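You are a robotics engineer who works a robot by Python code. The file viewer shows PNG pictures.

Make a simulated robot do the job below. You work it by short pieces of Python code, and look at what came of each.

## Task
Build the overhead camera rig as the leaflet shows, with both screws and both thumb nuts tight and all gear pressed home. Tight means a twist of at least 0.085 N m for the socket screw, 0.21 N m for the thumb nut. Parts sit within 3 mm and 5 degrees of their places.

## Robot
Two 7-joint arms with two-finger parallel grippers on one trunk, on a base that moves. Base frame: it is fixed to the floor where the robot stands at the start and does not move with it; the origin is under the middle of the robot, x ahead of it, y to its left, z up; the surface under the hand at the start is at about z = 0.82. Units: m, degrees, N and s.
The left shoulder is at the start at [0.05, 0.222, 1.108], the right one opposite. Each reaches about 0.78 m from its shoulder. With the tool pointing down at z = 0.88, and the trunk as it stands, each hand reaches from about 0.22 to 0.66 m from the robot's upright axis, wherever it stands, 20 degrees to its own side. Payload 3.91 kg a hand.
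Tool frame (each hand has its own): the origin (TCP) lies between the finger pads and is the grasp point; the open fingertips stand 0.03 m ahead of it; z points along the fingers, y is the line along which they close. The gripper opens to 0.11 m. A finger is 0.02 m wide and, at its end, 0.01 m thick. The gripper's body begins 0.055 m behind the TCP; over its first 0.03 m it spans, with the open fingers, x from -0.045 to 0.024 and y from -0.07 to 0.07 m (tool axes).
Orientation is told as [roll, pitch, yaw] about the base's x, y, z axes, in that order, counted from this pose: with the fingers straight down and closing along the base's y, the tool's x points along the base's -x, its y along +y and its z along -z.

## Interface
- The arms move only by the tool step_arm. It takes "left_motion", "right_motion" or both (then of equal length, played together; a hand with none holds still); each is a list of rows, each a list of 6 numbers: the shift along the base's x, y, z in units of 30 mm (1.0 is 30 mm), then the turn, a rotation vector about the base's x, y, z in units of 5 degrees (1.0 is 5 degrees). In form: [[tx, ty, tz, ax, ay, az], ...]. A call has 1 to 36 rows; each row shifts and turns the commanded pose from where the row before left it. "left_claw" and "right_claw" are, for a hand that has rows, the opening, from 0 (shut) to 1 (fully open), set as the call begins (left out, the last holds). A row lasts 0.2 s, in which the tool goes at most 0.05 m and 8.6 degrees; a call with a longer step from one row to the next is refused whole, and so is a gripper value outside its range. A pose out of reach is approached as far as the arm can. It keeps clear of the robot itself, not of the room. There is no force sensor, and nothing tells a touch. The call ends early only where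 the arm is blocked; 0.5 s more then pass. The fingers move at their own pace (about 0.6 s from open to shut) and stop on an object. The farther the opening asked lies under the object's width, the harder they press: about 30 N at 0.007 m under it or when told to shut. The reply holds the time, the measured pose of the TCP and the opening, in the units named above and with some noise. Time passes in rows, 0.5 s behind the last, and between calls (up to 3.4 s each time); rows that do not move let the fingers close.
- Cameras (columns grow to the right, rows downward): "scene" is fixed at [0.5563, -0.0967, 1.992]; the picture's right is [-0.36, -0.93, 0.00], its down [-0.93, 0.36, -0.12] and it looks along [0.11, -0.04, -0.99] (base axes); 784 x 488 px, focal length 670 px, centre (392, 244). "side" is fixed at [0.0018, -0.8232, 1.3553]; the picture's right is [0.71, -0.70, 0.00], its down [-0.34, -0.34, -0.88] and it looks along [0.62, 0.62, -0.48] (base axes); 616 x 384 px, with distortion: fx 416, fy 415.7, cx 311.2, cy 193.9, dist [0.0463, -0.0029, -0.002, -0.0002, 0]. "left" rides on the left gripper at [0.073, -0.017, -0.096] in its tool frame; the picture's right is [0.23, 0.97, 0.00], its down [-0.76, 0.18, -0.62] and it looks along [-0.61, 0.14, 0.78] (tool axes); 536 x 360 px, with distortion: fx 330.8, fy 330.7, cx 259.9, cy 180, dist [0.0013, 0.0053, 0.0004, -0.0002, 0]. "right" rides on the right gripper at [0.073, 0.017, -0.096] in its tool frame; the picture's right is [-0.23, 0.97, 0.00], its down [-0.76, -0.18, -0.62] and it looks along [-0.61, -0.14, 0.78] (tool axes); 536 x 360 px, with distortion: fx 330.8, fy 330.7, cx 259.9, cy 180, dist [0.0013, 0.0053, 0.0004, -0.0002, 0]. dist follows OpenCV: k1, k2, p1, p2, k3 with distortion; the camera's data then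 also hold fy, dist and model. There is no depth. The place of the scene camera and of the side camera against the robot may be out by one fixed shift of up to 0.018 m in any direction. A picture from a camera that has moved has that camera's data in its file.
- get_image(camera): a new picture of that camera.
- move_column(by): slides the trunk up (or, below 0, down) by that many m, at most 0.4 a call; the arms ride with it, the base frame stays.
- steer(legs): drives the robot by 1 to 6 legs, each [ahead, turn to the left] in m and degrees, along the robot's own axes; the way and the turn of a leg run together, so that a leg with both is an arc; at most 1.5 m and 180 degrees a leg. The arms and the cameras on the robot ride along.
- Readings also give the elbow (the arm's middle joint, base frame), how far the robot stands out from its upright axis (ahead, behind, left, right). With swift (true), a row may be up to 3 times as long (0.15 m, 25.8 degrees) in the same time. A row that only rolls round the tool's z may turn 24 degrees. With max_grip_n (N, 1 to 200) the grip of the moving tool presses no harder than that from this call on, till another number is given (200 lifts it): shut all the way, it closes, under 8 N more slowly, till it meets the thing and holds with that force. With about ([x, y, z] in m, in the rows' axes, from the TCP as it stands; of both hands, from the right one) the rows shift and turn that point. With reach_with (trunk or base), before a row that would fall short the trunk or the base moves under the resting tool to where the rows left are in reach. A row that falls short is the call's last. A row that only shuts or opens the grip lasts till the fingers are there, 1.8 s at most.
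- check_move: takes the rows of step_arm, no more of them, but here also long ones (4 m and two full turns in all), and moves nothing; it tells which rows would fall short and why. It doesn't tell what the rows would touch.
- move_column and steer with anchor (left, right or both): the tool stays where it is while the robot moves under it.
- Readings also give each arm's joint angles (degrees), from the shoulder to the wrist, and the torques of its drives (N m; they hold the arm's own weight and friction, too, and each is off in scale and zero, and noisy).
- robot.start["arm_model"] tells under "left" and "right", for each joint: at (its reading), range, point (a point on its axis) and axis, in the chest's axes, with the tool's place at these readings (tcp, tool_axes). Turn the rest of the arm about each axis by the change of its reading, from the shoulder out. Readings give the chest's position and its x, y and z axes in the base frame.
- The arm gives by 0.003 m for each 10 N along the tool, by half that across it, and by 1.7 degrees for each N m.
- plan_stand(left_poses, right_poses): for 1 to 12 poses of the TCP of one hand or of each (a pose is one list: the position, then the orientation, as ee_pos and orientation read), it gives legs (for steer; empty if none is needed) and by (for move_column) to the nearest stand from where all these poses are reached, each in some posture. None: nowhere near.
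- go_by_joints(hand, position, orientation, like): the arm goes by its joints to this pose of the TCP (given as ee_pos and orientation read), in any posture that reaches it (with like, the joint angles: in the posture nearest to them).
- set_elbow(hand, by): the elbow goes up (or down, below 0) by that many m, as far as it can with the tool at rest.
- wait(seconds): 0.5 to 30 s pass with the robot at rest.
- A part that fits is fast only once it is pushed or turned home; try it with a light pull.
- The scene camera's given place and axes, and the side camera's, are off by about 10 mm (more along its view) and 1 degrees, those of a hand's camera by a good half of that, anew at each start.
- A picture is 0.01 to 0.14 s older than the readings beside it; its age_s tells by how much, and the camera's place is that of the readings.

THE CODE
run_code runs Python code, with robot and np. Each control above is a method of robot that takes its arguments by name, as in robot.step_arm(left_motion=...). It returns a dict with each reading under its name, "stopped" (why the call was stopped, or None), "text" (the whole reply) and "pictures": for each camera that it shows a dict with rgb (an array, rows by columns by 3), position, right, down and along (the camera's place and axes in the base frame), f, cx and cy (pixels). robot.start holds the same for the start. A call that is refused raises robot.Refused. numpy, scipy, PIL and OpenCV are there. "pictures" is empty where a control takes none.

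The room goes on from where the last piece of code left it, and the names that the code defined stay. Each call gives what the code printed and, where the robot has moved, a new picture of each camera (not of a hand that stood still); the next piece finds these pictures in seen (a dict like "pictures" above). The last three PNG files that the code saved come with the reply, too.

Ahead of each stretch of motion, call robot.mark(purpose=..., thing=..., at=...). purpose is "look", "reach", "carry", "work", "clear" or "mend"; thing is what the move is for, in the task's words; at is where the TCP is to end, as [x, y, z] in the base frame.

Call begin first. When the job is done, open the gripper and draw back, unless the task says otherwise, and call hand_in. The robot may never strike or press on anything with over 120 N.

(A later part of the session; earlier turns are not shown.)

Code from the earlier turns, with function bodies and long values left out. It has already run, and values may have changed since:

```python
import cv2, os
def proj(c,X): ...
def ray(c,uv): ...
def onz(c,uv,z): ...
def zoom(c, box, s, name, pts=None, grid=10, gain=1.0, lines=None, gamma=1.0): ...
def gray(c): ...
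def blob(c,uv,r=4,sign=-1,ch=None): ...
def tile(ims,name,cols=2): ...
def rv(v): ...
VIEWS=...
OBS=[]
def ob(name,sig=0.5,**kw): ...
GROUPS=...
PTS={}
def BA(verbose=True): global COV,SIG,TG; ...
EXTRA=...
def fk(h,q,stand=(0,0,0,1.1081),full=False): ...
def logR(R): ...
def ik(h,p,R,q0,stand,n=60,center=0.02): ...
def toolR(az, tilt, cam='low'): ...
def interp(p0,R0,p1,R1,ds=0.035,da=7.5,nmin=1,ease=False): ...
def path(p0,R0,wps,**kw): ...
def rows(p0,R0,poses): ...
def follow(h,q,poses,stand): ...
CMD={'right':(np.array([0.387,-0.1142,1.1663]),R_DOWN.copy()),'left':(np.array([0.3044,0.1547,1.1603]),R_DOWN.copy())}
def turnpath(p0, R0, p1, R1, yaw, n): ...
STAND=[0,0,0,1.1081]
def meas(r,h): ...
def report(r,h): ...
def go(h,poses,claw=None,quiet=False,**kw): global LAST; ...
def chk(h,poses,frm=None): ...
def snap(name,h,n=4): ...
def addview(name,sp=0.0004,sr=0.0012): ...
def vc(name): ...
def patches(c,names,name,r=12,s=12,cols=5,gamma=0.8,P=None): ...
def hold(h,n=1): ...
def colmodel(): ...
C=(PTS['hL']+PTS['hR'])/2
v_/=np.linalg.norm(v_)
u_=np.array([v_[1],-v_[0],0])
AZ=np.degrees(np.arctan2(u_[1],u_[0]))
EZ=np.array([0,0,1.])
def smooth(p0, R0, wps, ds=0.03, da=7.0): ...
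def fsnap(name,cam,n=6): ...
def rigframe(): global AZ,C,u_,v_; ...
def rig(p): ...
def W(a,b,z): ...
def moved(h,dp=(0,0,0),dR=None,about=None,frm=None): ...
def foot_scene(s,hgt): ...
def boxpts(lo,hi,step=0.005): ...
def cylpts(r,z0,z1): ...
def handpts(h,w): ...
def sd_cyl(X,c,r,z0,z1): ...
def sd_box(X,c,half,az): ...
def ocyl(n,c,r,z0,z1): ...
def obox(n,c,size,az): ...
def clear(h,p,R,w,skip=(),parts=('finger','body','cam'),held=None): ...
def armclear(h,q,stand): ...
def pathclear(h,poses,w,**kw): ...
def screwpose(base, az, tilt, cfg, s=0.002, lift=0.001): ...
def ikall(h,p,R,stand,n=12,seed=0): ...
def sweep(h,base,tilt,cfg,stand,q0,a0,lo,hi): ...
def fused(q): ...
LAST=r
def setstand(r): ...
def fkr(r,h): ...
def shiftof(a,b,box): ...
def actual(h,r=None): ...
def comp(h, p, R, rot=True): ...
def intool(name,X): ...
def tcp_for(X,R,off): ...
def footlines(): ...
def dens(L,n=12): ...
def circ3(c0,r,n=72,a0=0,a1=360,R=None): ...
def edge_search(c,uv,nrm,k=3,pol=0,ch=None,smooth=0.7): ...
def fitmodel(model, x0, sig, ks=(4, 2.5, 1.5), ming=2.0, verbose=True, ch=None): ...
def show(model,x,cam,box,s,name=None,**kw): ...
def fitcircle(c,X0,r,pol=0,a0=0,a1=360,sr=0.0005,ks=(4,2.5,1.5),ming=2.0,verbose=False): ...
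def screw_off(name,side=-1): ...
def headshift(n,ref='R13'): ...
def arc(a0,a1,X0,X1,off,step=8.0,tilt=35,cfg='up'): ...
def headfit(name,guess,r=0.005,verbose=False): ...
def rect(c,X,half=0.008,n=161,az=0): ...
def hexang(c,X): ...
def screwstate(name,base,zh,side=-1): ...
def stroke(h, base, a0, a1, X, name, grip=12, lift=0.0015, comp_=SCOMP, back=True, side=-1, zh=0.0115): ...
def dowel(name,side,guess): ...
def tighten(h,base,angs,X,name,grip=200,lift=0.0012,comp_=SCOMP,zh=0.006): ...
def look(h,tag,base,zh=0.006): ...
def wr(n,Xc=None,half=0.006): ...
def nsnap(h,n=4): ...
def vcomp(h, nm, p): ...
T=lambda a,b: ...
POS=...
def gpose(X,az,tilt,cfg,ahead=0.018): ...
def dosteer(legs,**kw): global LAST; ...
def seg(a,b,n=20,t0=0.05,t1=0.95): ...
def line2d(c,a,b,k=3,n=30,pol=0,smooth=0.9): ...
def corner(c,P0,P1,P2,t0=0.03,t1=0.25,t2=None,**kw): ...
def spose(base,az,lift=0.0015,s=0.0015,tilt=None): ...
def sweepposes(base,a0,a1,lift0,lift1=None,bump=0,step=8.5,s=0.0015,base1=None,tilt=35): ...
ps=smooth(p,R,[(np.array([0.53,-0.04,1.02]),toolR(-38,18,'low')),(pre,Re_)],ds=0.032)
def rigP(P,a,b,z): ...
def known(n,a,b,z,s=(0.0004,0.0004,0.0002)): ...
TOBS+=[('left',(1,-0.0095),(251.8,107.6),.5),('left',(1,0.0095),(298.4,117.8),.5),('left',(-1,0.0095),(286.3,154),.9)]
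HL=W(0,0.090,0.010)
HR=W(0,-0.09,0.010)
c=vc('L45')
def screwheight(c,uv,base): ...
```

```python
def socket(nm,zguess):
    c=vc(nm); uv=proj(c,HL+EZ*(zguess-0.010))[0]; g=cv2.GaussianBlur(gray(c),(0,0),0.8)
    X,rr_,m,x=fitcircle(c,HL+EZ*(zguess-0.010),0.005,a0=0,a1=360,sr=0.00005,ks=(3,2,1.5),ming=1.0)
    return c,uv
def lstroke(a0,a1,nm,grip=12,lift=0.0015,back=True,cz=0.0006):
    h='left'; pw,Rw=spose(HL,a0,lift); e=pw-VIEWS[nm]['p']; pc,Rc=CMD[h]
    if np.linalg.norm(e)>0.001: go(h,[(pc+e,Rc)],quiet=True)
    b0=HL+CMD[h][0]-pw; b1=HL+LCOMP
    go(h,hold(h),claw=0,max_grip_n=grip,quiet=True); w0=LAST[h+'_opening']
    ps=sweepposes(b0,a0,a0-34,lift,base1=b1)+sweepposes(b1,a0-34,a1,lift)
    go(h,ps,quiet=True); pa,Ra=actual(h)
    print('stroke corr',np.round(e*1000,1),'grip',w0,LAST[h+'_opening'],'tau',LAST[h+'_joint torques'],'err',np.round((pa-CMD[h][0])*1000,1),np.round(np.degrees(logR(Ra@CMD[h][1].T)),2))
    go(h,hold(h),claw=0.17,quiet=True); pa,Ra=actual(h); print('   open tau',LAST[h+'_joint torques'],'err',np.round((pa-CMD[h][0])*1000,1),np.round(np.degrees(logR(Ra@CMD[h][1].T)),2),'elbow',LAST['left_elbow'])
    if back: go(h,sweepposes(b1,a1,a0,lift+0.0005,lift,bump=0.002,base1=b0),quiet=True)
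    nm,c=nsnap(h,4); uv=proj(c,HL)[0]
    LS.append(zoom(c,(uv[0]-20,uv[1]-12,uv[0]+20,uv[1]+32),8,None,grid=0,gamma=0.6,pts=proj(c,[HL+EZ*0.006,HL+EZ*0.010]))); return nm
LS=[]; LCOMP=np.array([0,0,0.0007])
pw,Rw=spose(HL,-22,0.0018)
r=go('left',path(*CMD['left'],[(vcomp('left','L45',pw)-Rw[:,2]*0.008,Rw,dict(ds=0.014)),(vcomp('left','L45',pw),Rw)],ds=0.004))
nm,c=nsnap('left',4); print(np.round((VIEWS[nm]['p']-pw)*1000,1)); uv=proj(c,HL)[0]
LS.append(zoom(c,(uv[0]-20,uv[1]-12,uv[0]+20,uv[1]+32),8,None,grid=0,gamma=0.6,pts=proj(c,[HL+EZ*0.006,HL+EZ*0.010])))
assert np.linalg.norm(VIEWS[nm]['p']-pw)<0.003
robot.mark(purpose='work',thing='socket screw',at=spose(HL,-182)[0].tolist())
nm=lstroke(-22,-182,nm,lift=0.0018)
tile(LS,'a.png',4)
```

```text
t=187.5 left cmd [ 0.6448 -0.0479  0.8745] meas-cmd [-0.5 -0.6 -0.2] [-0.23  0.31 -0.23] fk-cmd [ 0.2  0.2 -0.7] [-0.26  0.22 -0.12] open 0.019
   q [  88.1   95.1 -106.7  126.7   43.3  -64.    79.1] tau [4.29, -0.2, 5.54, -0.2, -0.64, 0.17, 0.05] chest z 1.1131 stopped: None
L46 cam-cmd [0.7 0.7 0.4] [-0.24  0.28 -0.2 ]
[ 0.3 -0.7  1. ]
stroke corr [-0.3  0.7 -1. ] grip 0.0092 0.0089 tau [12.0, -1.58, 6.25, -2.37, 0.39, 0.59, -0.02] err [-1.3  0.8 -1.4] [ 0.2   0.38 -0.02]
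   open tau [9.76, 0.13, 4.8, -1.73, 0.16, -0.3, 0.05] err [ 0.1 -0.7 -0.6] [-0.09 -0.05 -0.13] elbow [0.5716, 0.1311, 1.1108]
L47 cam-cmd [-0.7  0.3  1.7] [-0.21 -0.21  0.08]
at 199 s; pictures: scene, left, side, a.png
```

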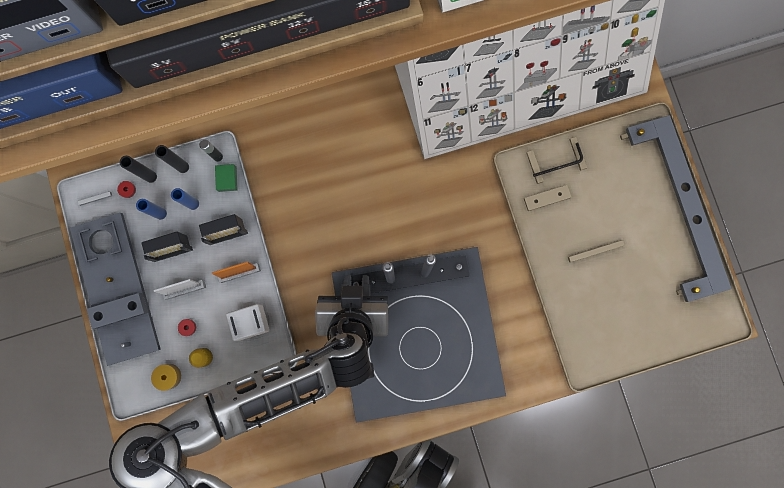

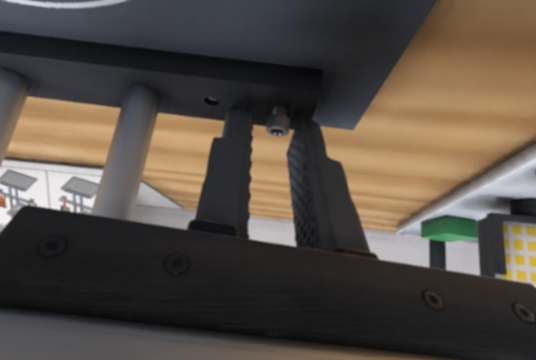

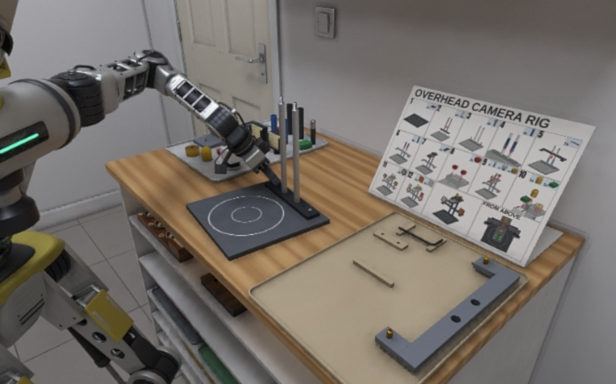

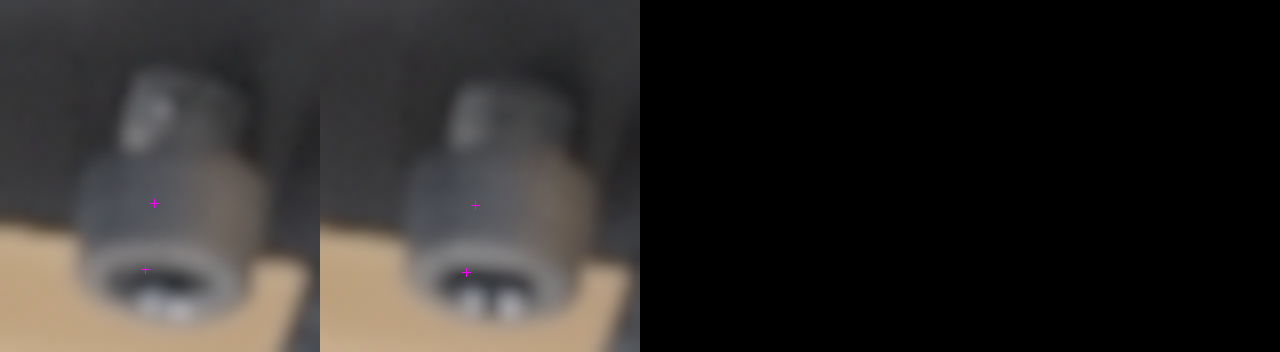

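```python
HL=HL+v_*0.0004
for i in range(7): nm=lstroke(-22,-182,nm,lift=0.0018 if i<4 else 0.0014)
tile(LS,'a.png',5)
```

```text
stroke corr [ 0.3  0.8 -0.4] grip 0.0088 0.0087 tau [10.88, 0.93, 5.94, -3.13, -0.26, 0.2, -0.03] err [-2.   0.2 -0.5] [ 0.16  0.54 -0.02]
   open tau [10.24, 0.98, 4.65, -1.26, 0.15, -0.28, 0.03] err [-0.1 -0.4 -0.1] [-0.01  0.1  -0.12] elbow [0.5713, 0.1336, 1.1108]
L48 cam-cmd [-0.5  1.  -0.8] [-0.1  -0.22 -0.09]
stroke corr [1.2 0.2 0.1] grip 0.0095 0.0087 tau [11.1, 0.82, 5.91, -2.25, 0.07, 0.11, -0.06] err [-1.9  0.1 -1. ] [0.35 0.18 0.16]
   open tau [10.16, 1.55, 5.06, -1.42, 0.24, -0.5, 0.04] err [-0.6 -0.8 -0.5] [ 0.31  0.27 -0.05] elbow [0.5668, 0.1395, 1.0991]
L49 cam-cmd [-1.2  0.4 -0.7] [-0.22  0.05  0.33]
stroke corr [0.2 0.2 0.8] grip 0.0089 0.0088 tau [11.42, 2.18, 6.01, -2.08, 0.18, -0.21, -0.04] err [-2.4  0.4 -1.4] [ 0.6   0.44 -0.3 ]
   open tau [9.86, 2.19, 4.98, -0.82, 0.23, -0.25, 0.03] err [ 0.1 -0.9  0.1] [ 0.33 -0.14  0.02] elbow [0.569, 0.1407, 1.094]
L50 cam-cmd [-1.1 -0.3 -1.1] [-0.34  0.13  0.31]
stroke corr [0.4 1.5 0.7] grip 0.0093 0.0089 tau [9.29, 0.44, 5.7, -0.74, 0.65, -0.38, -0.04] err [-1.3  0.1 -1.9] [ 0.31  0.34 -0.02]
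   open tau [9.21, 1.86, 5.06, -1.47, 0.24, -0.32, 0.02] err [-2.5 -0.9 -1.9] [ 0.1  -0.09 -0.17] elbow [0.57, 0.1413, 1.0941]
L51 cam-cmd [-2.7  0.8 -0.3] [-0.37 -0.1  -0.06]
stroke corr [ 0.1 -1.  -0.6] grip 0.0086 0.0086 tau [9.82, 1.98, 5.65, -1.18, -0.06, 0.16, 0.02] err [-2.8 -0.3 -0.9] [ 0.46  0.11 -0.3 ]
   open tau [9.9, 1.99, 4.98, -0.82, 0.28, -0.28, 0.06] err [-1.4 -0.1 -1.5] [0.41 0.16 0.22] elbow [0.5684, 0.1416, 1.0921]
L52 cam-cmd [-0.9 -0.1 -0. ] [-0.34  0.04 -0.02]
stroke corr [ 0.   0.2 -0.7] grip 0.0093 0.0086 tau [9.88, 0.65, 5.57, 0.01, 1.13, -0.75, -0.07] err [-2.   0.7 -0.7] [ 0.08 -0.03 -0.28]
   open tau [9.0, 1.95, 5.09, -1.2, 0.18, -0.4, -0.02] err [-2.2 -0.2 -1. ] [0.07 0.01 0.2 ] elbow [0.5687, 0.1434, 1.09]
L53 cam-cmd [-3.3  0.1 -0.6] [-0.24 -0.3  -0.09]
stroke corr [ 1.  -0.4  0.2] grip 0.0088 0.0089 tau [10.4, 1.67, 5.88, -0.37, 0.73, -0.13, -0.06] err [-2.2  0.6 -1. ] [ 0.22  0.12 -0.27]
   open tau [9.11, 3.41, 4.97, -0.77, 0.24, -0.29, -0.04] err [-2.4 -1.1 -1.2] [ 0.1   0.16 -0.3 ] elbow [0.5685, 0.1416, 1.0783]
L54 cam-cmd [-2.6  1.6 -0.7] [-0.29 -0.07  0.22]
at 271 s; pictures: scene, side, a.png
```

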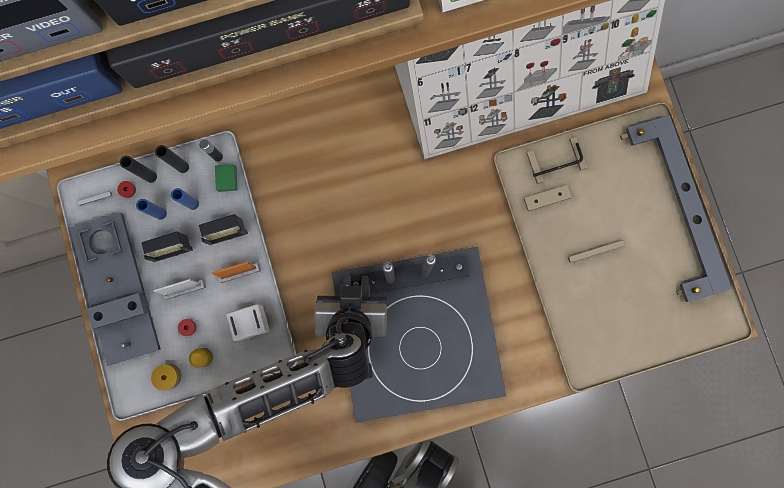

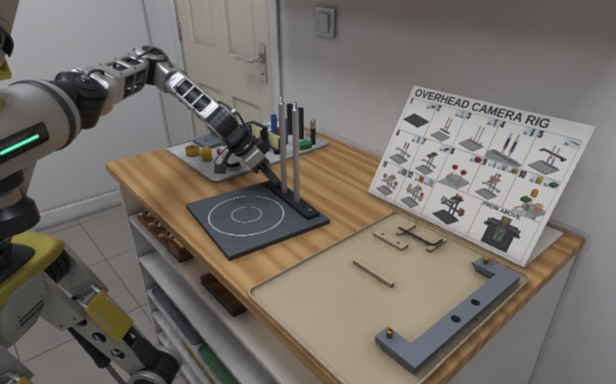

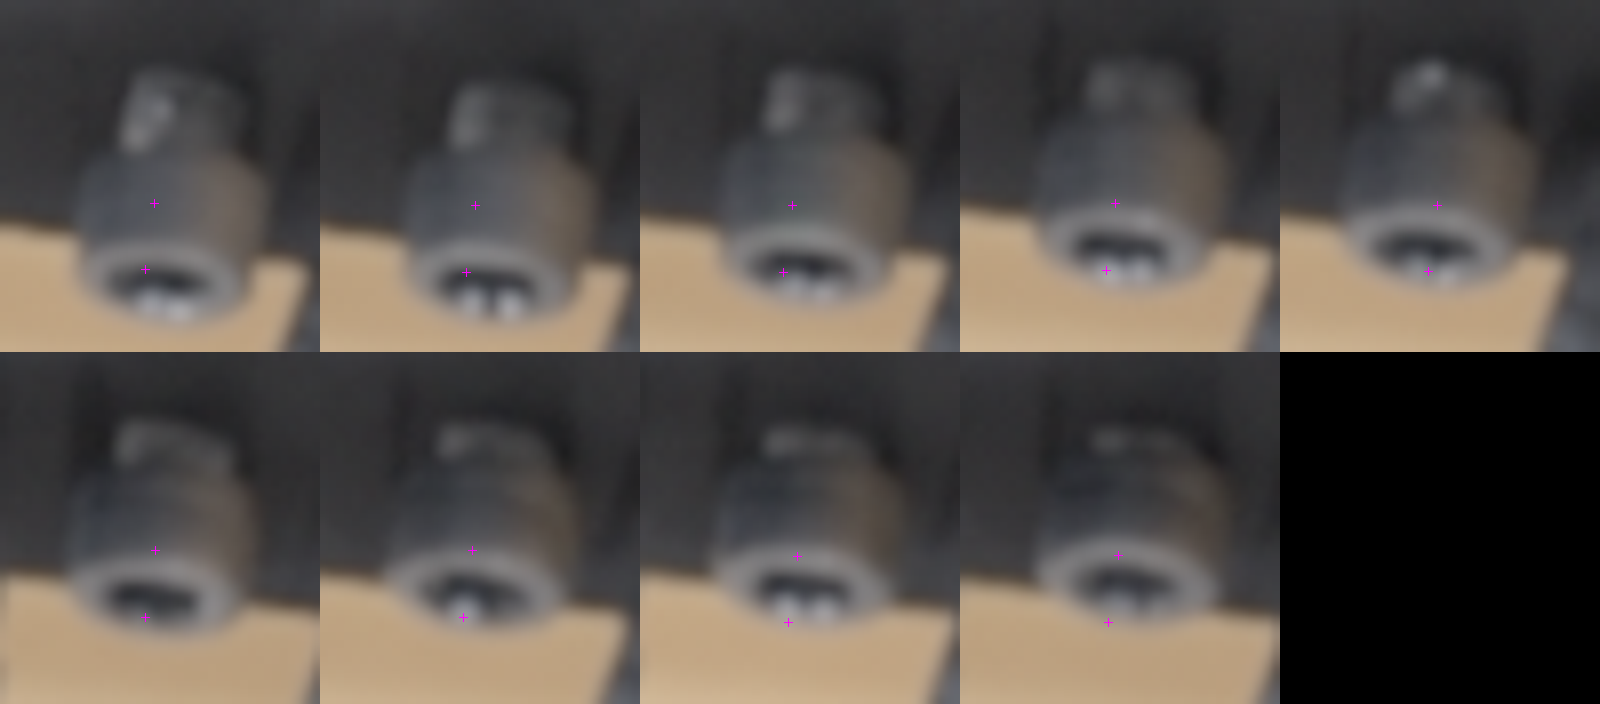

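```python
LCOMP=np.array([0.002,0.0003,0.0011]); LS=LS[-1:]
for i in range(4): nm=lstroke(-22,-182,nm,lift=0.0014)
tile(LS,'a.png',5)
```

```text
stroke corr [-0.5 -0.2 -0.1] grip 0.0093 0.0086 tau [10.35, 4.39, 5.02, -1.15, -0.06, -0.41, -0.04] err [-3.1  0.3 -0.8] [ 0.17 -0.06 -0.14]
   open tau [9.62, 3.77, 4.98, -0.15, 0.31, -0.28, 0.03] err [-2.9  0.4 -0.9] [ 0.2  -0.09 -0.2 ] elbow [0.5659, 0.1428, 1.0778]
L55 cam-cmd [-2.6  1.6 -0.7] [-0.35  0.    0.17]
stroke corr [ 0.2 -0.1  0.4] grip 0.0089 0.0089 tau [10.69, 4.2, 5.54, -1.43, -0.17, 0.02, -0.04] err [-2.8  0.1 -1.2] [ 0.25  0.1  -0.34]
   open tau [9.58, 3.35, 5.14, -0.19, 0.27, -0.24, 0.01] err [-2.1  0.4 -1.5] [0.29 0.24 0.1 ] elbow [0.5676, 0.14, 1.0698]
L56 cam-cmd [-2.8  1.1  0.4] [-0.34  0.08 -0.07]
stroke corr [-0.3 -0.5 -0.4] grip 0.0091 0.0086 tau [9.14, 4.28, 4.26, -0.69, -0.09, -0.23, -0.02] err [-2.7 -0.1 -1.2] [ 0.46  0.18 -0.  ]
   open tau [9.13, 4.44, 4.91, 0.19, 0.28, -0.18, 0.0] err [-2.8 -0.1 -1.9] [ 0.46  0.23 -0.09] elbow [0.5665, 0.1393, 1.0664]
L57 cam-cmd [-3.9  1.  -1.4] [-0.18  0.16  0.13]
stroke corr [0.3 0.2 0.2] grip 0.0092 0.0093 tau [9.92, 4.58, 5.18, -0.09, 0.33, -0.33, -0.06] err [-2.3  0.1 -0.7] [ 0.5  -0.02 -0.23]
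   open tau [9.19, 5.26, 5.17, 0.01, 0.29, -0.26, 0.01] err [-2.2 -0.  -0.6] [-0.04  0.17 -0.26] elbow [0.5668, 0.1441, 1.0636]
L58 cam-cmd [-3.4  0.7 -0.6] [-0.04  0.01  0.  ]
at 310 s; pictures: scene, side, a.png
```

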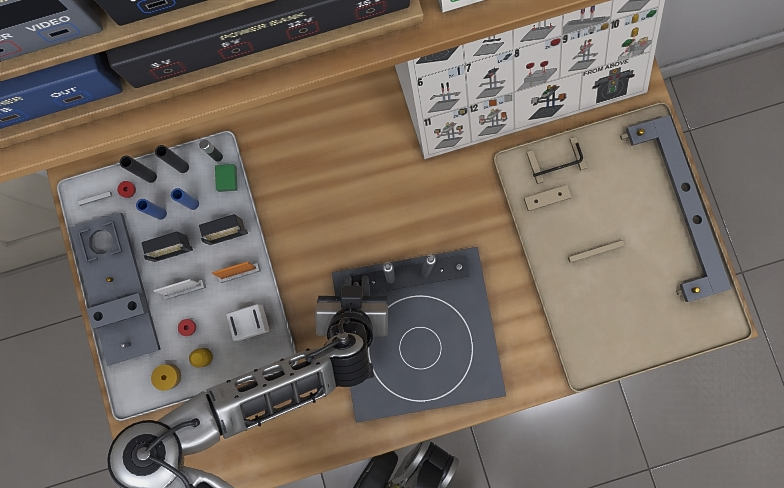

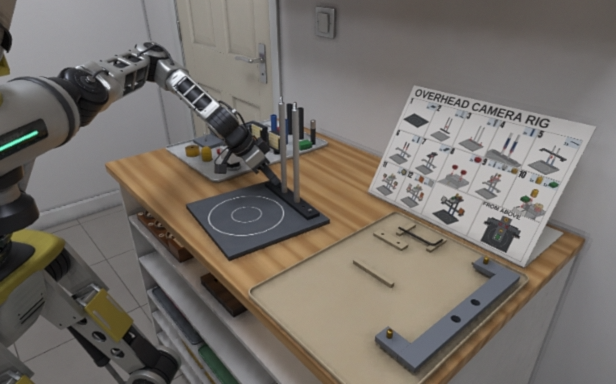

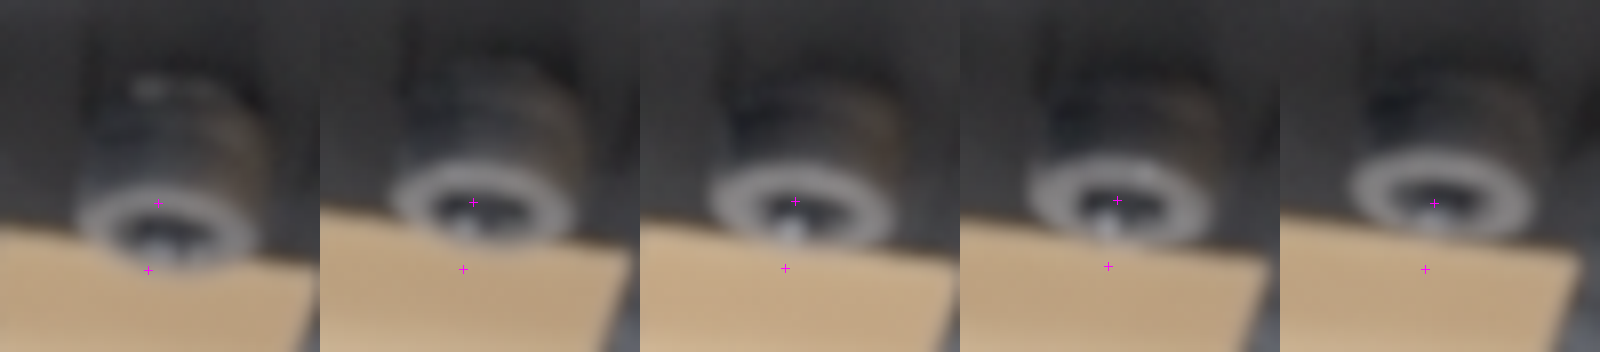

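```python
def lheight(n):
    c=vc(n); V=VIEWS[n]
    # locate the foot in this view: far top edge, near top edge, near bottom edge, left end
    def m(x):
        o=u_*x[0]+v_*x[1]+EZ*x[2]
        return [(c,seg(W(.018,.040,.01),W(.018,.075,.01),15)+o,0),(c,seg(W(-.018,.04,0),W(-.018,.10,0),20)+o,0),(c,seg(W(-.018,.04,.01),W(-.018,.10,.01),20)+o,0),(c,circ3(W(0,.06,.01),.0034,20,60,200)+o,0),(c,seg(W(-.06,.13,0),W(.02,.13,0),20)+o,0)]
    x=fitmodel(m,[0,0,0],[.001,.001,.0007],ks=(4,3,2),ming=0.7,verbose=False); o=u_*x[0]+v_*x[1]+EZ*x[2]
    g=gray(c); uv=proj(c,HL+o+EZ*lheight.z)[0]; 
    b=blob(c,uv,5,-1,ch=cv2.GaussianBlur(g,(0,0),0.7)) if 0 else None
    mm=lambda y:[(c,circ3(W(0,.09,0)+o+v_*y[0]+EZ*y[1],y[2],40),0)]
    y=fitmodel(mm,[0.0005,lheight.z+0.01,0.0048],[.001,.002,.00008],ks=(3,2,1.5),ming=1.0,verbose=False)
    lheight.z=y[1]-0.01-0.0004; return np.round(x*1000,2),np.round(y*1000,2),(mm,y,c)
lheight.z=0.011; ims=[]
for k in range(46,59):
    a,b,mm=lheight(f'L{k}'); print(k,a,b); uv=proj(mm[2],HL)[0]; ims.append(show(*mm,(uv[0]-20,uv[1]-12,uv[0]+20,uv[1]+32),7,grid=0,gamma=0.6))
tile(ims,'a.png',5)
```

```text
46 [-0.95  0.47  0.55] [ 0.65 20.47  4.77]
47 [-1.37  0.84  0.94] [ 0.57 20.04  4.76]
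48 [-1.75  1.03  0.58] [ 0.55 19.55  4.75]
49 [-1.54  0.6   0.02] [ 0.56 19.21  4.75]
50 [-1.46 -0.21  0.42] [ 0.61 18.7   4.75]
51 [-1.2   0.31  0.84] [ 0.62 18.34  4.76]
52 [-0.74  0.46  0.63] [ 0.46 17.87  4.72]
53 [-0.92  0.49  0.55] [ 0.41 17.55  4.74]
54 [-0.73  0.61  0.72] [ 0.53 16.99  4.74]
55 [-1.58  0.61  0.18] [ 0.41 16.61  4.73]
56 [-1.2   0.46  0.64] [ 0.42 16.28  4.82]
57 [-1.03  0.22  0.7 ] [ 0.38 15.91  4.84]
58 [-1.76  0.28  0.59] [ 0.52 15.84  4.87]
at 310 s; pictures: a.png
```

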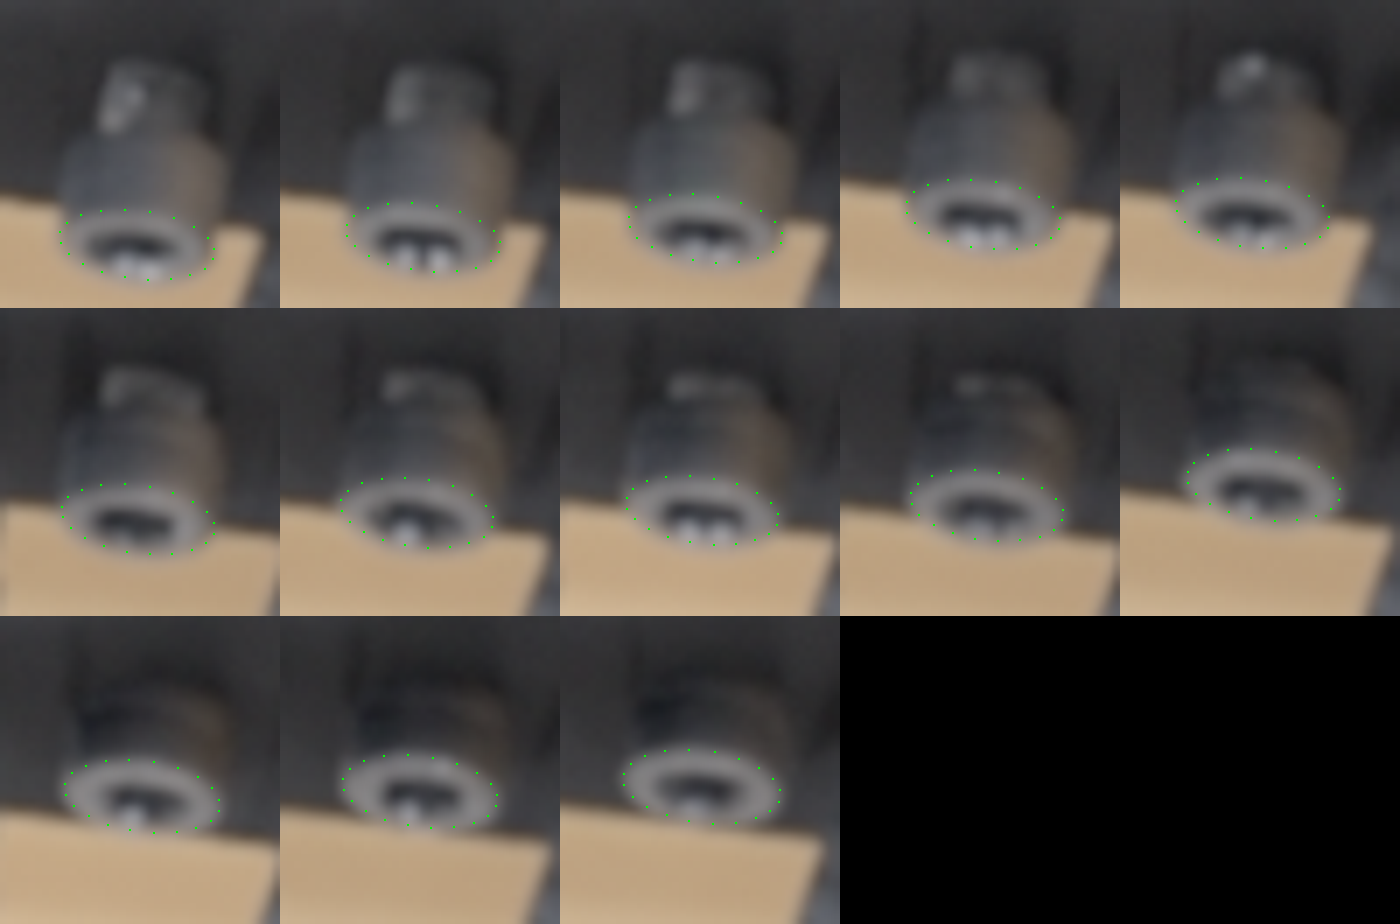

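```python
h='left'; lift=0.0012
pw,Rw=spose(HL,-22,lift); e=pw-VIEWS[nm]['p']; print(e*1000); b0=HL+CMD[h][0]+e*(np.linalg.norm(e)>0.001)-pw; b1=HL+np.array([0.0026,-0.0002,0.001])
if np.linalg.norm(e)>0.001: go(h,[spose(b0,-22,lift)],quiet=True)
robot.mark(purpose='work',thing='socket screw',at=spose(HL,-142)[0].tolist())
go(h,hold(h),claw=0,max_grip_n=200)
prev=b0
for a,b in((-22,-62),(-62,-92),(-92,-117),(-117,-142)):
    go(h,sweepposes(prev,a,b,lift,base1=b1,step=6)); prev=b1; n_,c=nsnap(h,3); uv=proj(c,HL)[0]; LS.append(zoom(c,(uv[0]-20,uv[1]-12,uv[0]+20,uv[1]+32),8,None,grid=0,gamma=0.5))
go(h,hold(h),claw=0.2); nm,c=nsnap(h,4); uv=proj(c,HL)[0]; LS.append(zoom(c,(uv[0]-20,uv[1]-12,uv[0]+20,uv[1]+32),8,None,grid=0,gamma=0.5))
tile(LS[-5:],'a.png',5)
```

```text
[ 0.7943  0.3601 -0.1241]
t=310.8 left cmd [ 0.6471 -0.0469  0.8739] meas-cmd [-3.2 -0.1 -0.5] [0.15 0.15 0.16] fk-cmd [-2.7  0.7 -1.2] [0.06 0.05 0.16] open 0.0086
   q [ 42.8  94.8 -65.4 126.4  41.8 -61.   83.8] tau [4.89, 5.86, 5.87, 0.55, -0.56, 0.54, -0.02] chest z 1.1204 stopped: None
t=312.7 left cmd [ 0.652  -0.0416  0.8738] meas-cmd [-2.5  0.7  0. ] [-0.43 -0.04 -0.22] fk-cmd [-3.3  0.7 -1.3] [-0.35 -0.11 -0.16] open 0.0085
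   q [ 33.2 105.6 -63.1 117.8  75.6 -24.1  19.5] tau [3.09, 6.92, 4.79, -0.91, -0.01, 0.15, -0.07] chest z 1.1204 stopped: None
L59 cam-cmd [-4.1  0.4 -0.8] [-0.42  0.01 -0.15]
t=314.1 left cmd [ 0.6573 -0.0403  0.8738] meas-cmd [-3.8 -1.   0.2] [ 0.01  0.33 -0.13] fk-cmd [-3.3 -0.  -1. ] [-0.14  0.35 -0.17] open 0.0089
   q [ 42.1 101.  -67.7 103.3 124.2 -37.9 -54.1] tau [3.92, 6.42, 5.29, -1.08, 0.0, 0.3, -0.09] chest z 1.1204 stopped: None
L60 cam-cmd [-3.5  0.4 -0.4] [ 0.01  0.27 -0.2 ]
t=315.5 left cmd [ 0.6618 -0.0415  0.8738] meas-cmd [-4.6  0.4 -2.1] [-0.28  0.33 -0.02] fk-cmd [-3.5  0.9 -1.6] [-0.26  0.27  0.05] open 0.0087
   q [ 45.6  93.  -65.6  89.6 129.9 -59.6 -81.5] tau [5.12, 6.65, 5.53, -0.88, 0.1, 0.08, -0.11] chest z 1.1204 stopped: None
L61 cam-cmd [-5.6  0.2 -1.2] [-0.27  0.16  0.05]
t=316.7 left cmd [ 0.6653 -0.0444  0.8738] meas-cmd [-4.7  0.7 -0.9] [ 0.45  0.35 -0.  ] fk-cmd [-3.1  0.8 -0.9] [0.38 0.19 0.18] open 0.0083
   q [ 49.7  81.9 -61.1  75.9 122.7 -82.6 -99.7] tau [7.84, 7.54, 6.82, -0.67, 0.15, 0.73, -0.18] chest z 1.1204 stopped: None
L62 cam-cmd [-3.1  0.9 -1.2] [0.39 0.22 0.01]
t=317.3 left cmd [ 0.6653 -0.0444  0.8738] meas-cmd [-1.8 -0.1 -0.3] [ 0.38  0.17 -0.09] fk-cmd [-2.3  0.7 -1.3] [ 0.42  0.11 -0.  ] open 0.0227
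   q [ 49.8  81.7 -61.1  75.6 122.5 -82.8 -99.9] tau [6.89, 7.74, 5.75, -0.27, 0.45, 0.0, 0.03] chest z 1.1204 stopped: None
L63 cam-cmd [-3.1  0.8 -0.9] [ 0.43  0.11 -0.04]
at 317 s; pictures: scene, left, side, a.png
```

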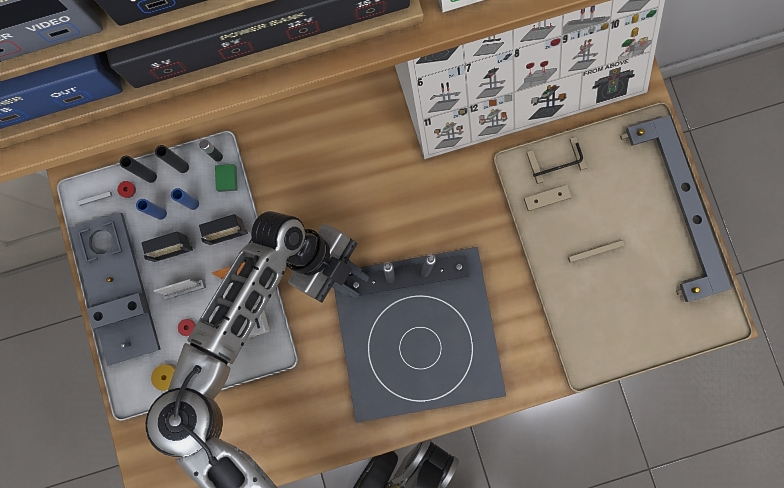

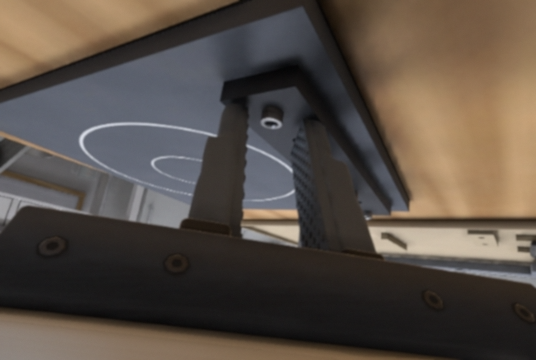

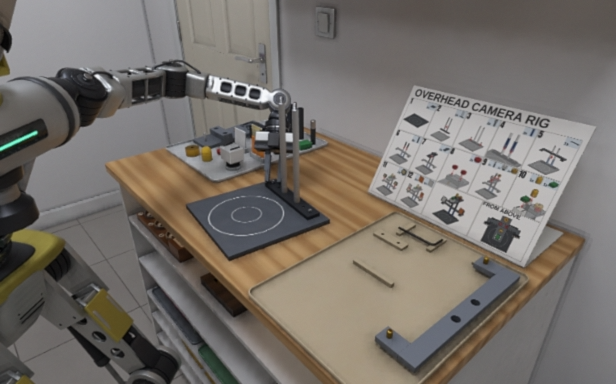

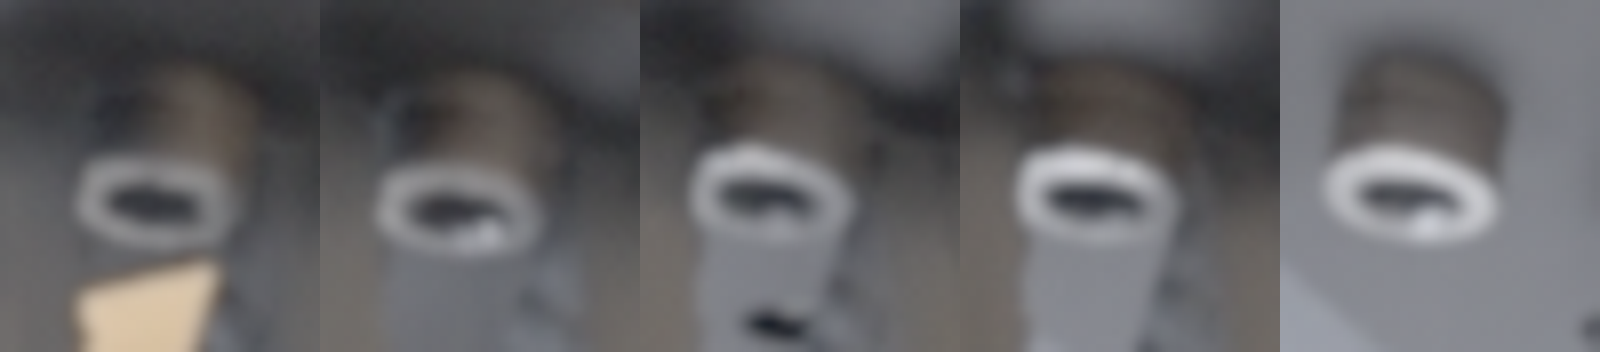

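```python
ocyl('screwL',HL,0.005,C[2],C[2]+0.016)
for n in('blue1','blue2','blk1','blk2','mast','cw','nut1'): POS[n]=PTS[n].copy()
TT=48
pg,Rg=gpose(POS['blue2']-EZ*0.014,3,TT,'up')
print(clear('left',pg,Rg,0.036,skip=('blue2',)),[clear('left',*gpose(W(0,b,z),AZ,TT,'up'),0.036,skip=(('finger','rodL'),('finger','rodR'))) for b in(.03,-.03) for z in(.081,.2)])
p,R=CMD['left']; pre=pg+EZ*0.045-Rg[:,2]*0.015
p1=p+EZ*0.035-R[:,2]*0.02
ps=smooth(p,R,[(p1,R),(np.array([0.76,0.07,1.01]),rv(0.55*logR(Rg@R.T))@R),(pre,Rg)],ds=0.032,da=7)
print(len(ps),pathclear('left',ps,0.036,skip=('foot','screwL')))
pr,Rr=gpose(W(0,-.03,.263+.01+.071),AZ,TT,'up'); pl,_=gpose(W(0,-.03,.081),AZ,TT,'up')
full=ps[::2]+[(pre,Rg),(pg,Rg),(pg+EZ*0.11,Rg)]+path(pg+EZ*0.11,Rg,[(pr+EZ*.02,Rr),(pl,Rr)],ds=0.05)
print(len(full),chk('left',full))
Q,E=follow('left',np.array(LAST['left_joint angles']),full,STAND); print(np.round(Q[::2]),E.max(),min(armclear('left',q,STAND) for q in Q))
```

```text
(0.0159, 'finger', 'blue1') [(0.0102, 'cam', 'rodL'), (0.0316, 'body', 'rodL'), (0.0101, 'cam', 'rodR'), (0.0315, 'body', 'rodR')]
15 ((0.0272, 'finger', 'blue2'), 14)
27 True
[[  52.   83.  -58.   75.  122.  -87.  -98.]
 [  62.   88.  -53.   82.  103.  -96. -100.]
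 [  62.   97.  -52.   88.   86.  -90. -114.]
 [  55.  106.  -61.   89.   71.  -60. -122.]
 [  49.  106.  -69.   84.   59.  -40. -118.]
 [  48.  106.  -58.   80.   66.  -47. -129.]
 [  46.  109.  -48.   97.   63.  -58. -120.]
 [  42.  106.  -33.  108.   62.  -72. -114.]
 [  55.   85.  -25.  113.   52. -101. -119.]
 [ 107.   73.  -74.  114.   57. -109. -110.]
 [ 131.   58.  -98.  109.   69. -108.  -99.]
 [ 125.   63. -106.  120.   62. -100.  -89.]
 [ 109.   66. -107.  124.   49.  -95.  -80.]
 [  90.   65. -105.  123.   35.  -90.  -73.]] 0.00019875209896166065 (0.0902, 'fore', 'rodL')
at 317 s; pictures: scene, side
```

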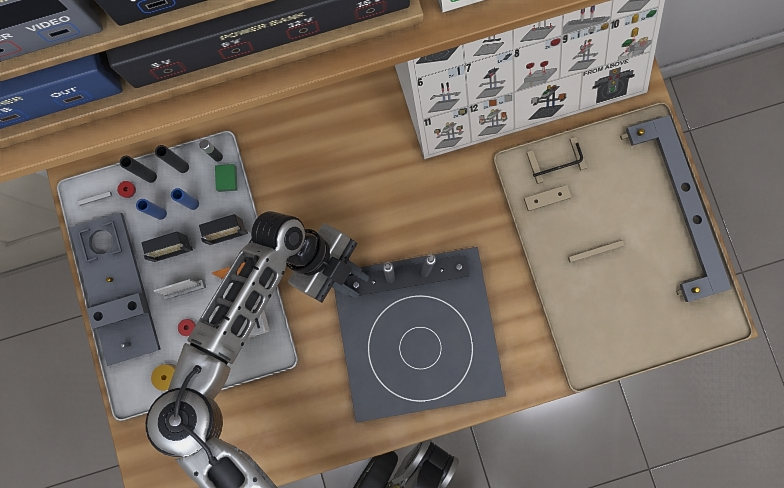

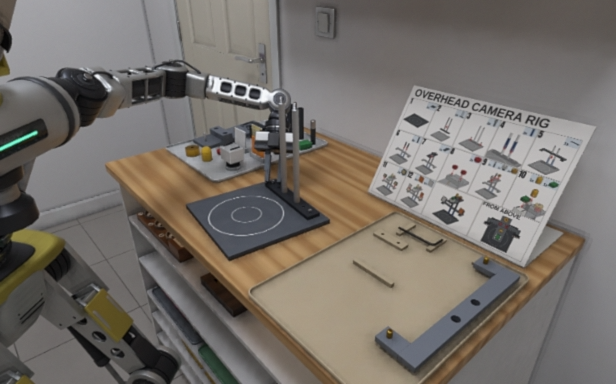

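```python
TT=50
pg,Rg=gpose(POS['blue2']-EZ*0.014,3,TT,'up'); pre=pg+EZ*0.045-Rg[:,2]*0.015
ps=smooth(p,R,[(p1,R),(np.array([0.76,0.07,1.01]),rv(0.55*logR(Rg@R.T))@R),(pre,Rg)],ds=0.032,da=7)
print(pathclear('left',ps,0.036,skip=('foot','screwL')),clear('left',pg,Rg,0.036,skip=('blue2',)))
robot.mark(purpose='reach',thing='blue spacer',at=pg.tolist())
r=go('left',ps,claw=0.33)
nm,c=nsnap('left',6)
zoom(c,(0,0,536,260),3,'a.png',grid=20,gamma=0.8,pts=proj(c,[POS[n] for n in POS]+[PTS['grNR']]))
```

```text
((0.0269, 'finger', 'blue2'), 14) (0.014, 'body', 'lamp2')
t=320.8 left cmd [0.8742 0.1666 0.9618] meas-cmd [-3.9 -1.8 -1.2] [-0.07  0.1   0.12] fk-cmd [-4.2  0.7 -0.1] [0.08 0.09 0.33] open 0.0367
   q [  53.5  107.   -71.    86.5   55.6  -41.5 -115.5] tau [2.97, 7.4, 6.71, -2.58, -0.55, 0.28, -0.08] chest z 1.1103 stopped: None
L64 cam-cmd [-4.4  0.6 -1.5] [-0.04  0.03  0.29]
at 321 s; pictures: scene, left, side, a.png
```

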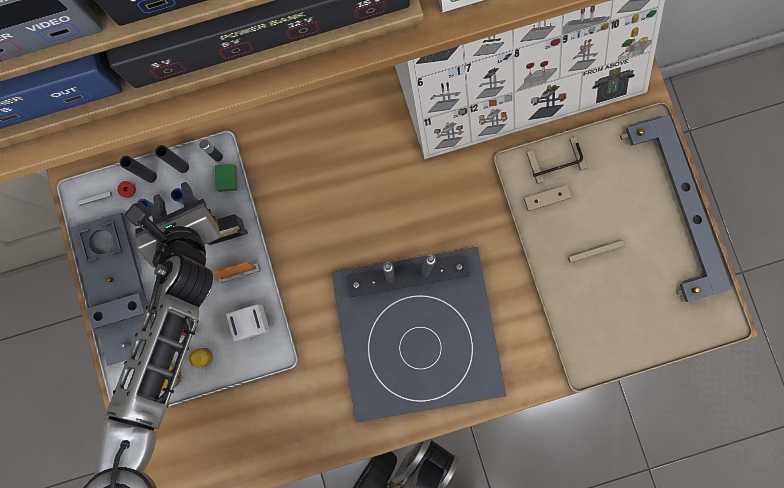

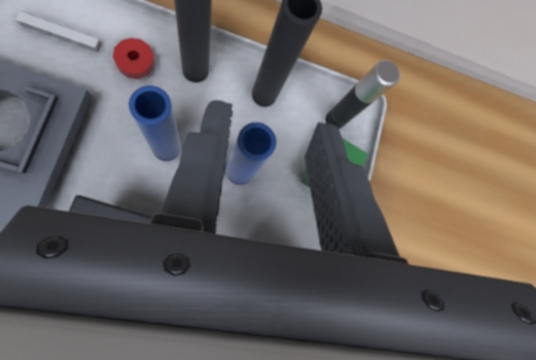

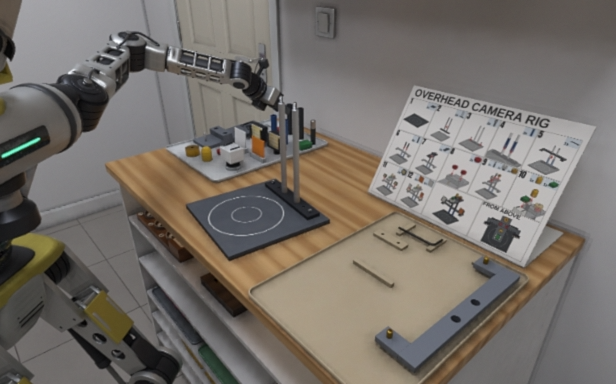

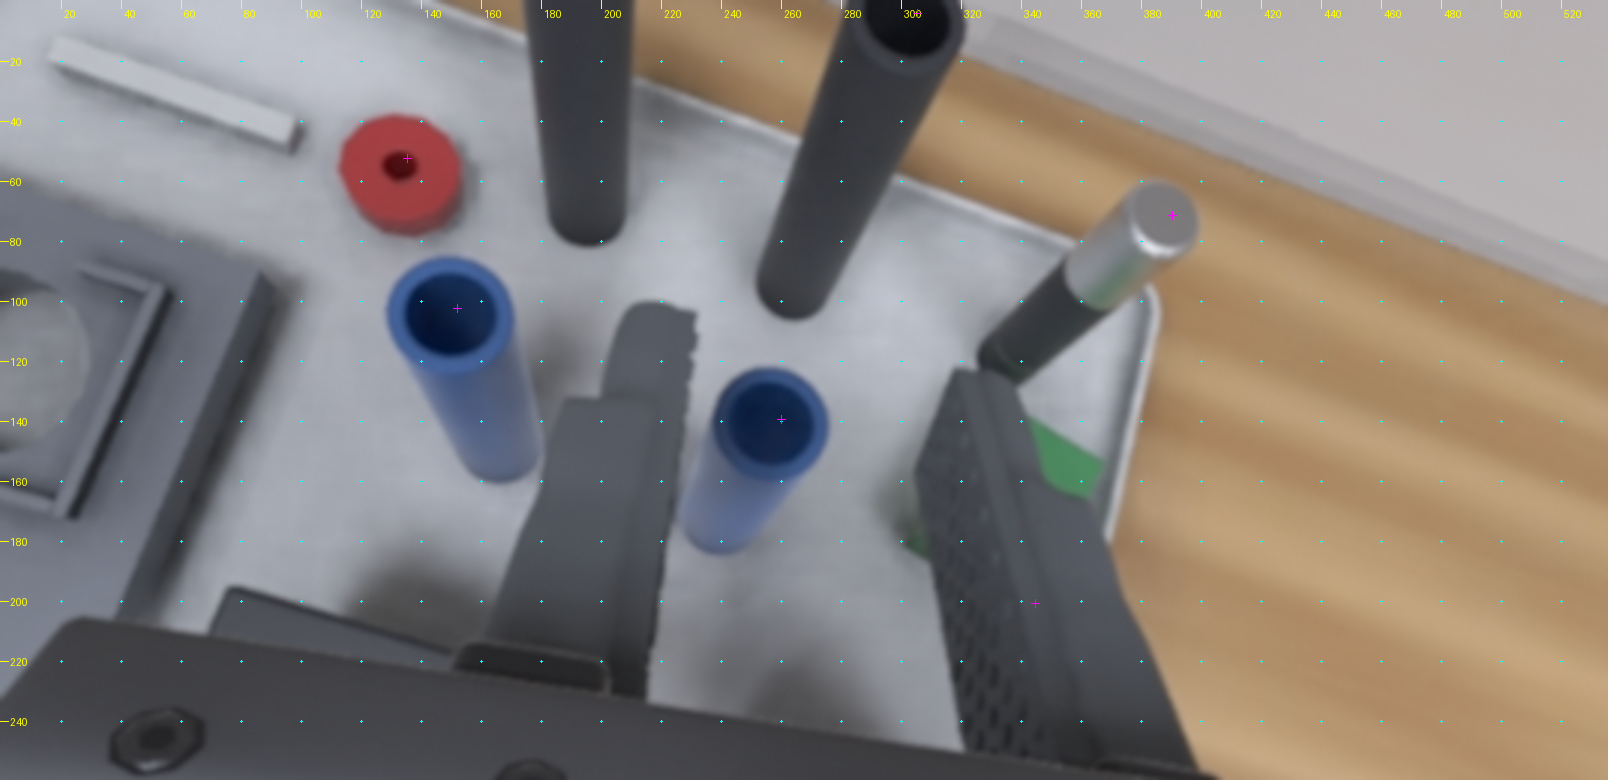

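```python
def sync(h,nm,rot=False):
    V=VIEWS[nm]; CMD[h]=(V['p'].copy(),V['R'].copy() if rot else CMD[h][1])
def ringfit(c,uv,z,ri=0.0075,ro=0.0103,verbose=True,outer=(0,360)):
    X0=onz(c,uv,z); m=lambda x:[(c,circ3([x[0],x[1],z],x[2],50),0),(c,circ3([x[0],x[1],z],x[3],50,*outer),0)]
    x=fitmodel(m,[X0[0],X0[1],ri,ro],[.003,.003,.0005,.0005],ks=(2.5,2,1.5),ming=1.5,verbose=verbose); return np.array([x[0],x[1],z]),x[2:],(m,x,c)
c=vc('L64'); ims=[]
for n,uv in(('blue2',(256.5,140.7)),('blue1',(150,104.5))):
    X,rr_,mm=ringfit(c,uv,PTS[n][2]); print(n,X,rr_,PTS[n]); ob(n,0.3,L64=proj(c,X)[0]); ims.append(show(*mm,(uv[0]-30,uv[1]-30,uv[0]+30,uv[1]+30),10))
ob('mast',0.6,L64=(387.6,71.5)); ob('nut2',0.5,L64=(132.7,54.5),S=(125,188.5)); ob('blk2',1.0,L64=(302.6,5.5))
GROUPS['nuts']=['nut1','nut2']
BA(); rigframe()
for n in('blue1','blue2','blk1','blk2','mast','nut2','nut1'): POS[n]=PTS[n].copy(); print(n,PTS[n],np.round(SIG[n]*1000,1))
ims.append(zoom(c,(100,25,160,85),10,None)); tile(ims,'a.png',3)
```

```text
fit n 100 / 100 inl 100 med 0.09 sd [0.04 0.04 0.04 0.05]
blue2 [0.898  0.1697 0.9096] [0.0079 0.0108] [0.8994 0.1679 0.9096]
fit n 100 / 100 inl 96 med 0.06 sd [0.04 0.04 0.04 0.05]
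blue1 [0.9029 0.2292 0.9096] [0.0078 0.0109] [0.9042 0.2284 0.9096]
S rms 0.20 [] 
D rms 0.22 [('barFo', [0.0, -1.1])] 
R0 rms 0.54 [] (array([-0.3,  0.1,  0.1]), array([ 0.01,  0.02, -0.  ]))
L0 rms 0.32 [] (array([ 0.1, -0. ,  0.1]), array([-0.01, -0.02,  0.01]))
R1 rms 0.09 [] (array([-0.1, -0.2,  0. ]), array([-0.01,  0.02,  0.  ]))
R2 rms 0.07 [] (array([ 0.1, -0.1,  0. ]), array([-0.02, -0.01, -0.01]))
R5 rms 0.16 [] (array([-0.1,  0.1, -0.5]), array([-0.01,  0.03,  0.03]))
R8 rms 0.09 [] (array([0.3, 0.3, 0.1]), array([ 0.02, -0.01,  0.01]))
R7 rms 0.13 [] (array([-0.2,  0.2, -0.2]), array([ 0.02,  0.01, -0.01]))
L44 rms 0.08 [] (array([-0.1,  0.1, -0. ]), array([ 0.02,  0.01, -0.01]))
L45 rms 0.13 [] (array([ 0. , -0.1,  0.1]), array([-0.01, -0.01,  0.  ]))
L64 rms 0.07 [] (array([ 0.2, -0.2,  0.1]), array([-0.  , -0.01, -0.02]))
scene [ 1.5 -1.7  8. ] [ 0.34 -0.78  0.68] +- [4.6 3.2 1. ] [0.23 0.14 0.05]
side [ 5.5 -2.7  9.5] [-0.09  0.83  0.41] +- [1.6 1.4 1.9] [0.1  0.09 0.11]
left [ 1.6 -4.8 -4.7] [-0.45 -0.15 -0.08] +- [0.4 0.3 0.6] [0.09 0.08 0.1 ]
right [-6.7 -1.9 -1.2] [-0.02 -0.59 -0.34] +- [0.3 0.2 0.4] [0.08 0.06 0.06]
tipgeom [0.0097 0.0009 0.0297]
blue1 [0.9035 0.2293 0.9086] [0.8 0.6 1.6]
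blue2 [0.8986 0.1693 0.9086] [0.7 0.4 1.6]
blk1 [0.9742 0.2234 0.9334] [1.2 1.  1.4]
blk2 [0.9689 0.1633 0.9334] [1.2 0.6 1.4]
mast [0.9632 0.0989 0.9088] [0.9 0.6 1.2]
nut2 [0.9639 0.2687 0.8393] [1.3 0.9 2. ]
nut1 [0.6944 0.2492 0.8393] [1.2 1.  2. ]
at 321 s; pictures: a.png
```

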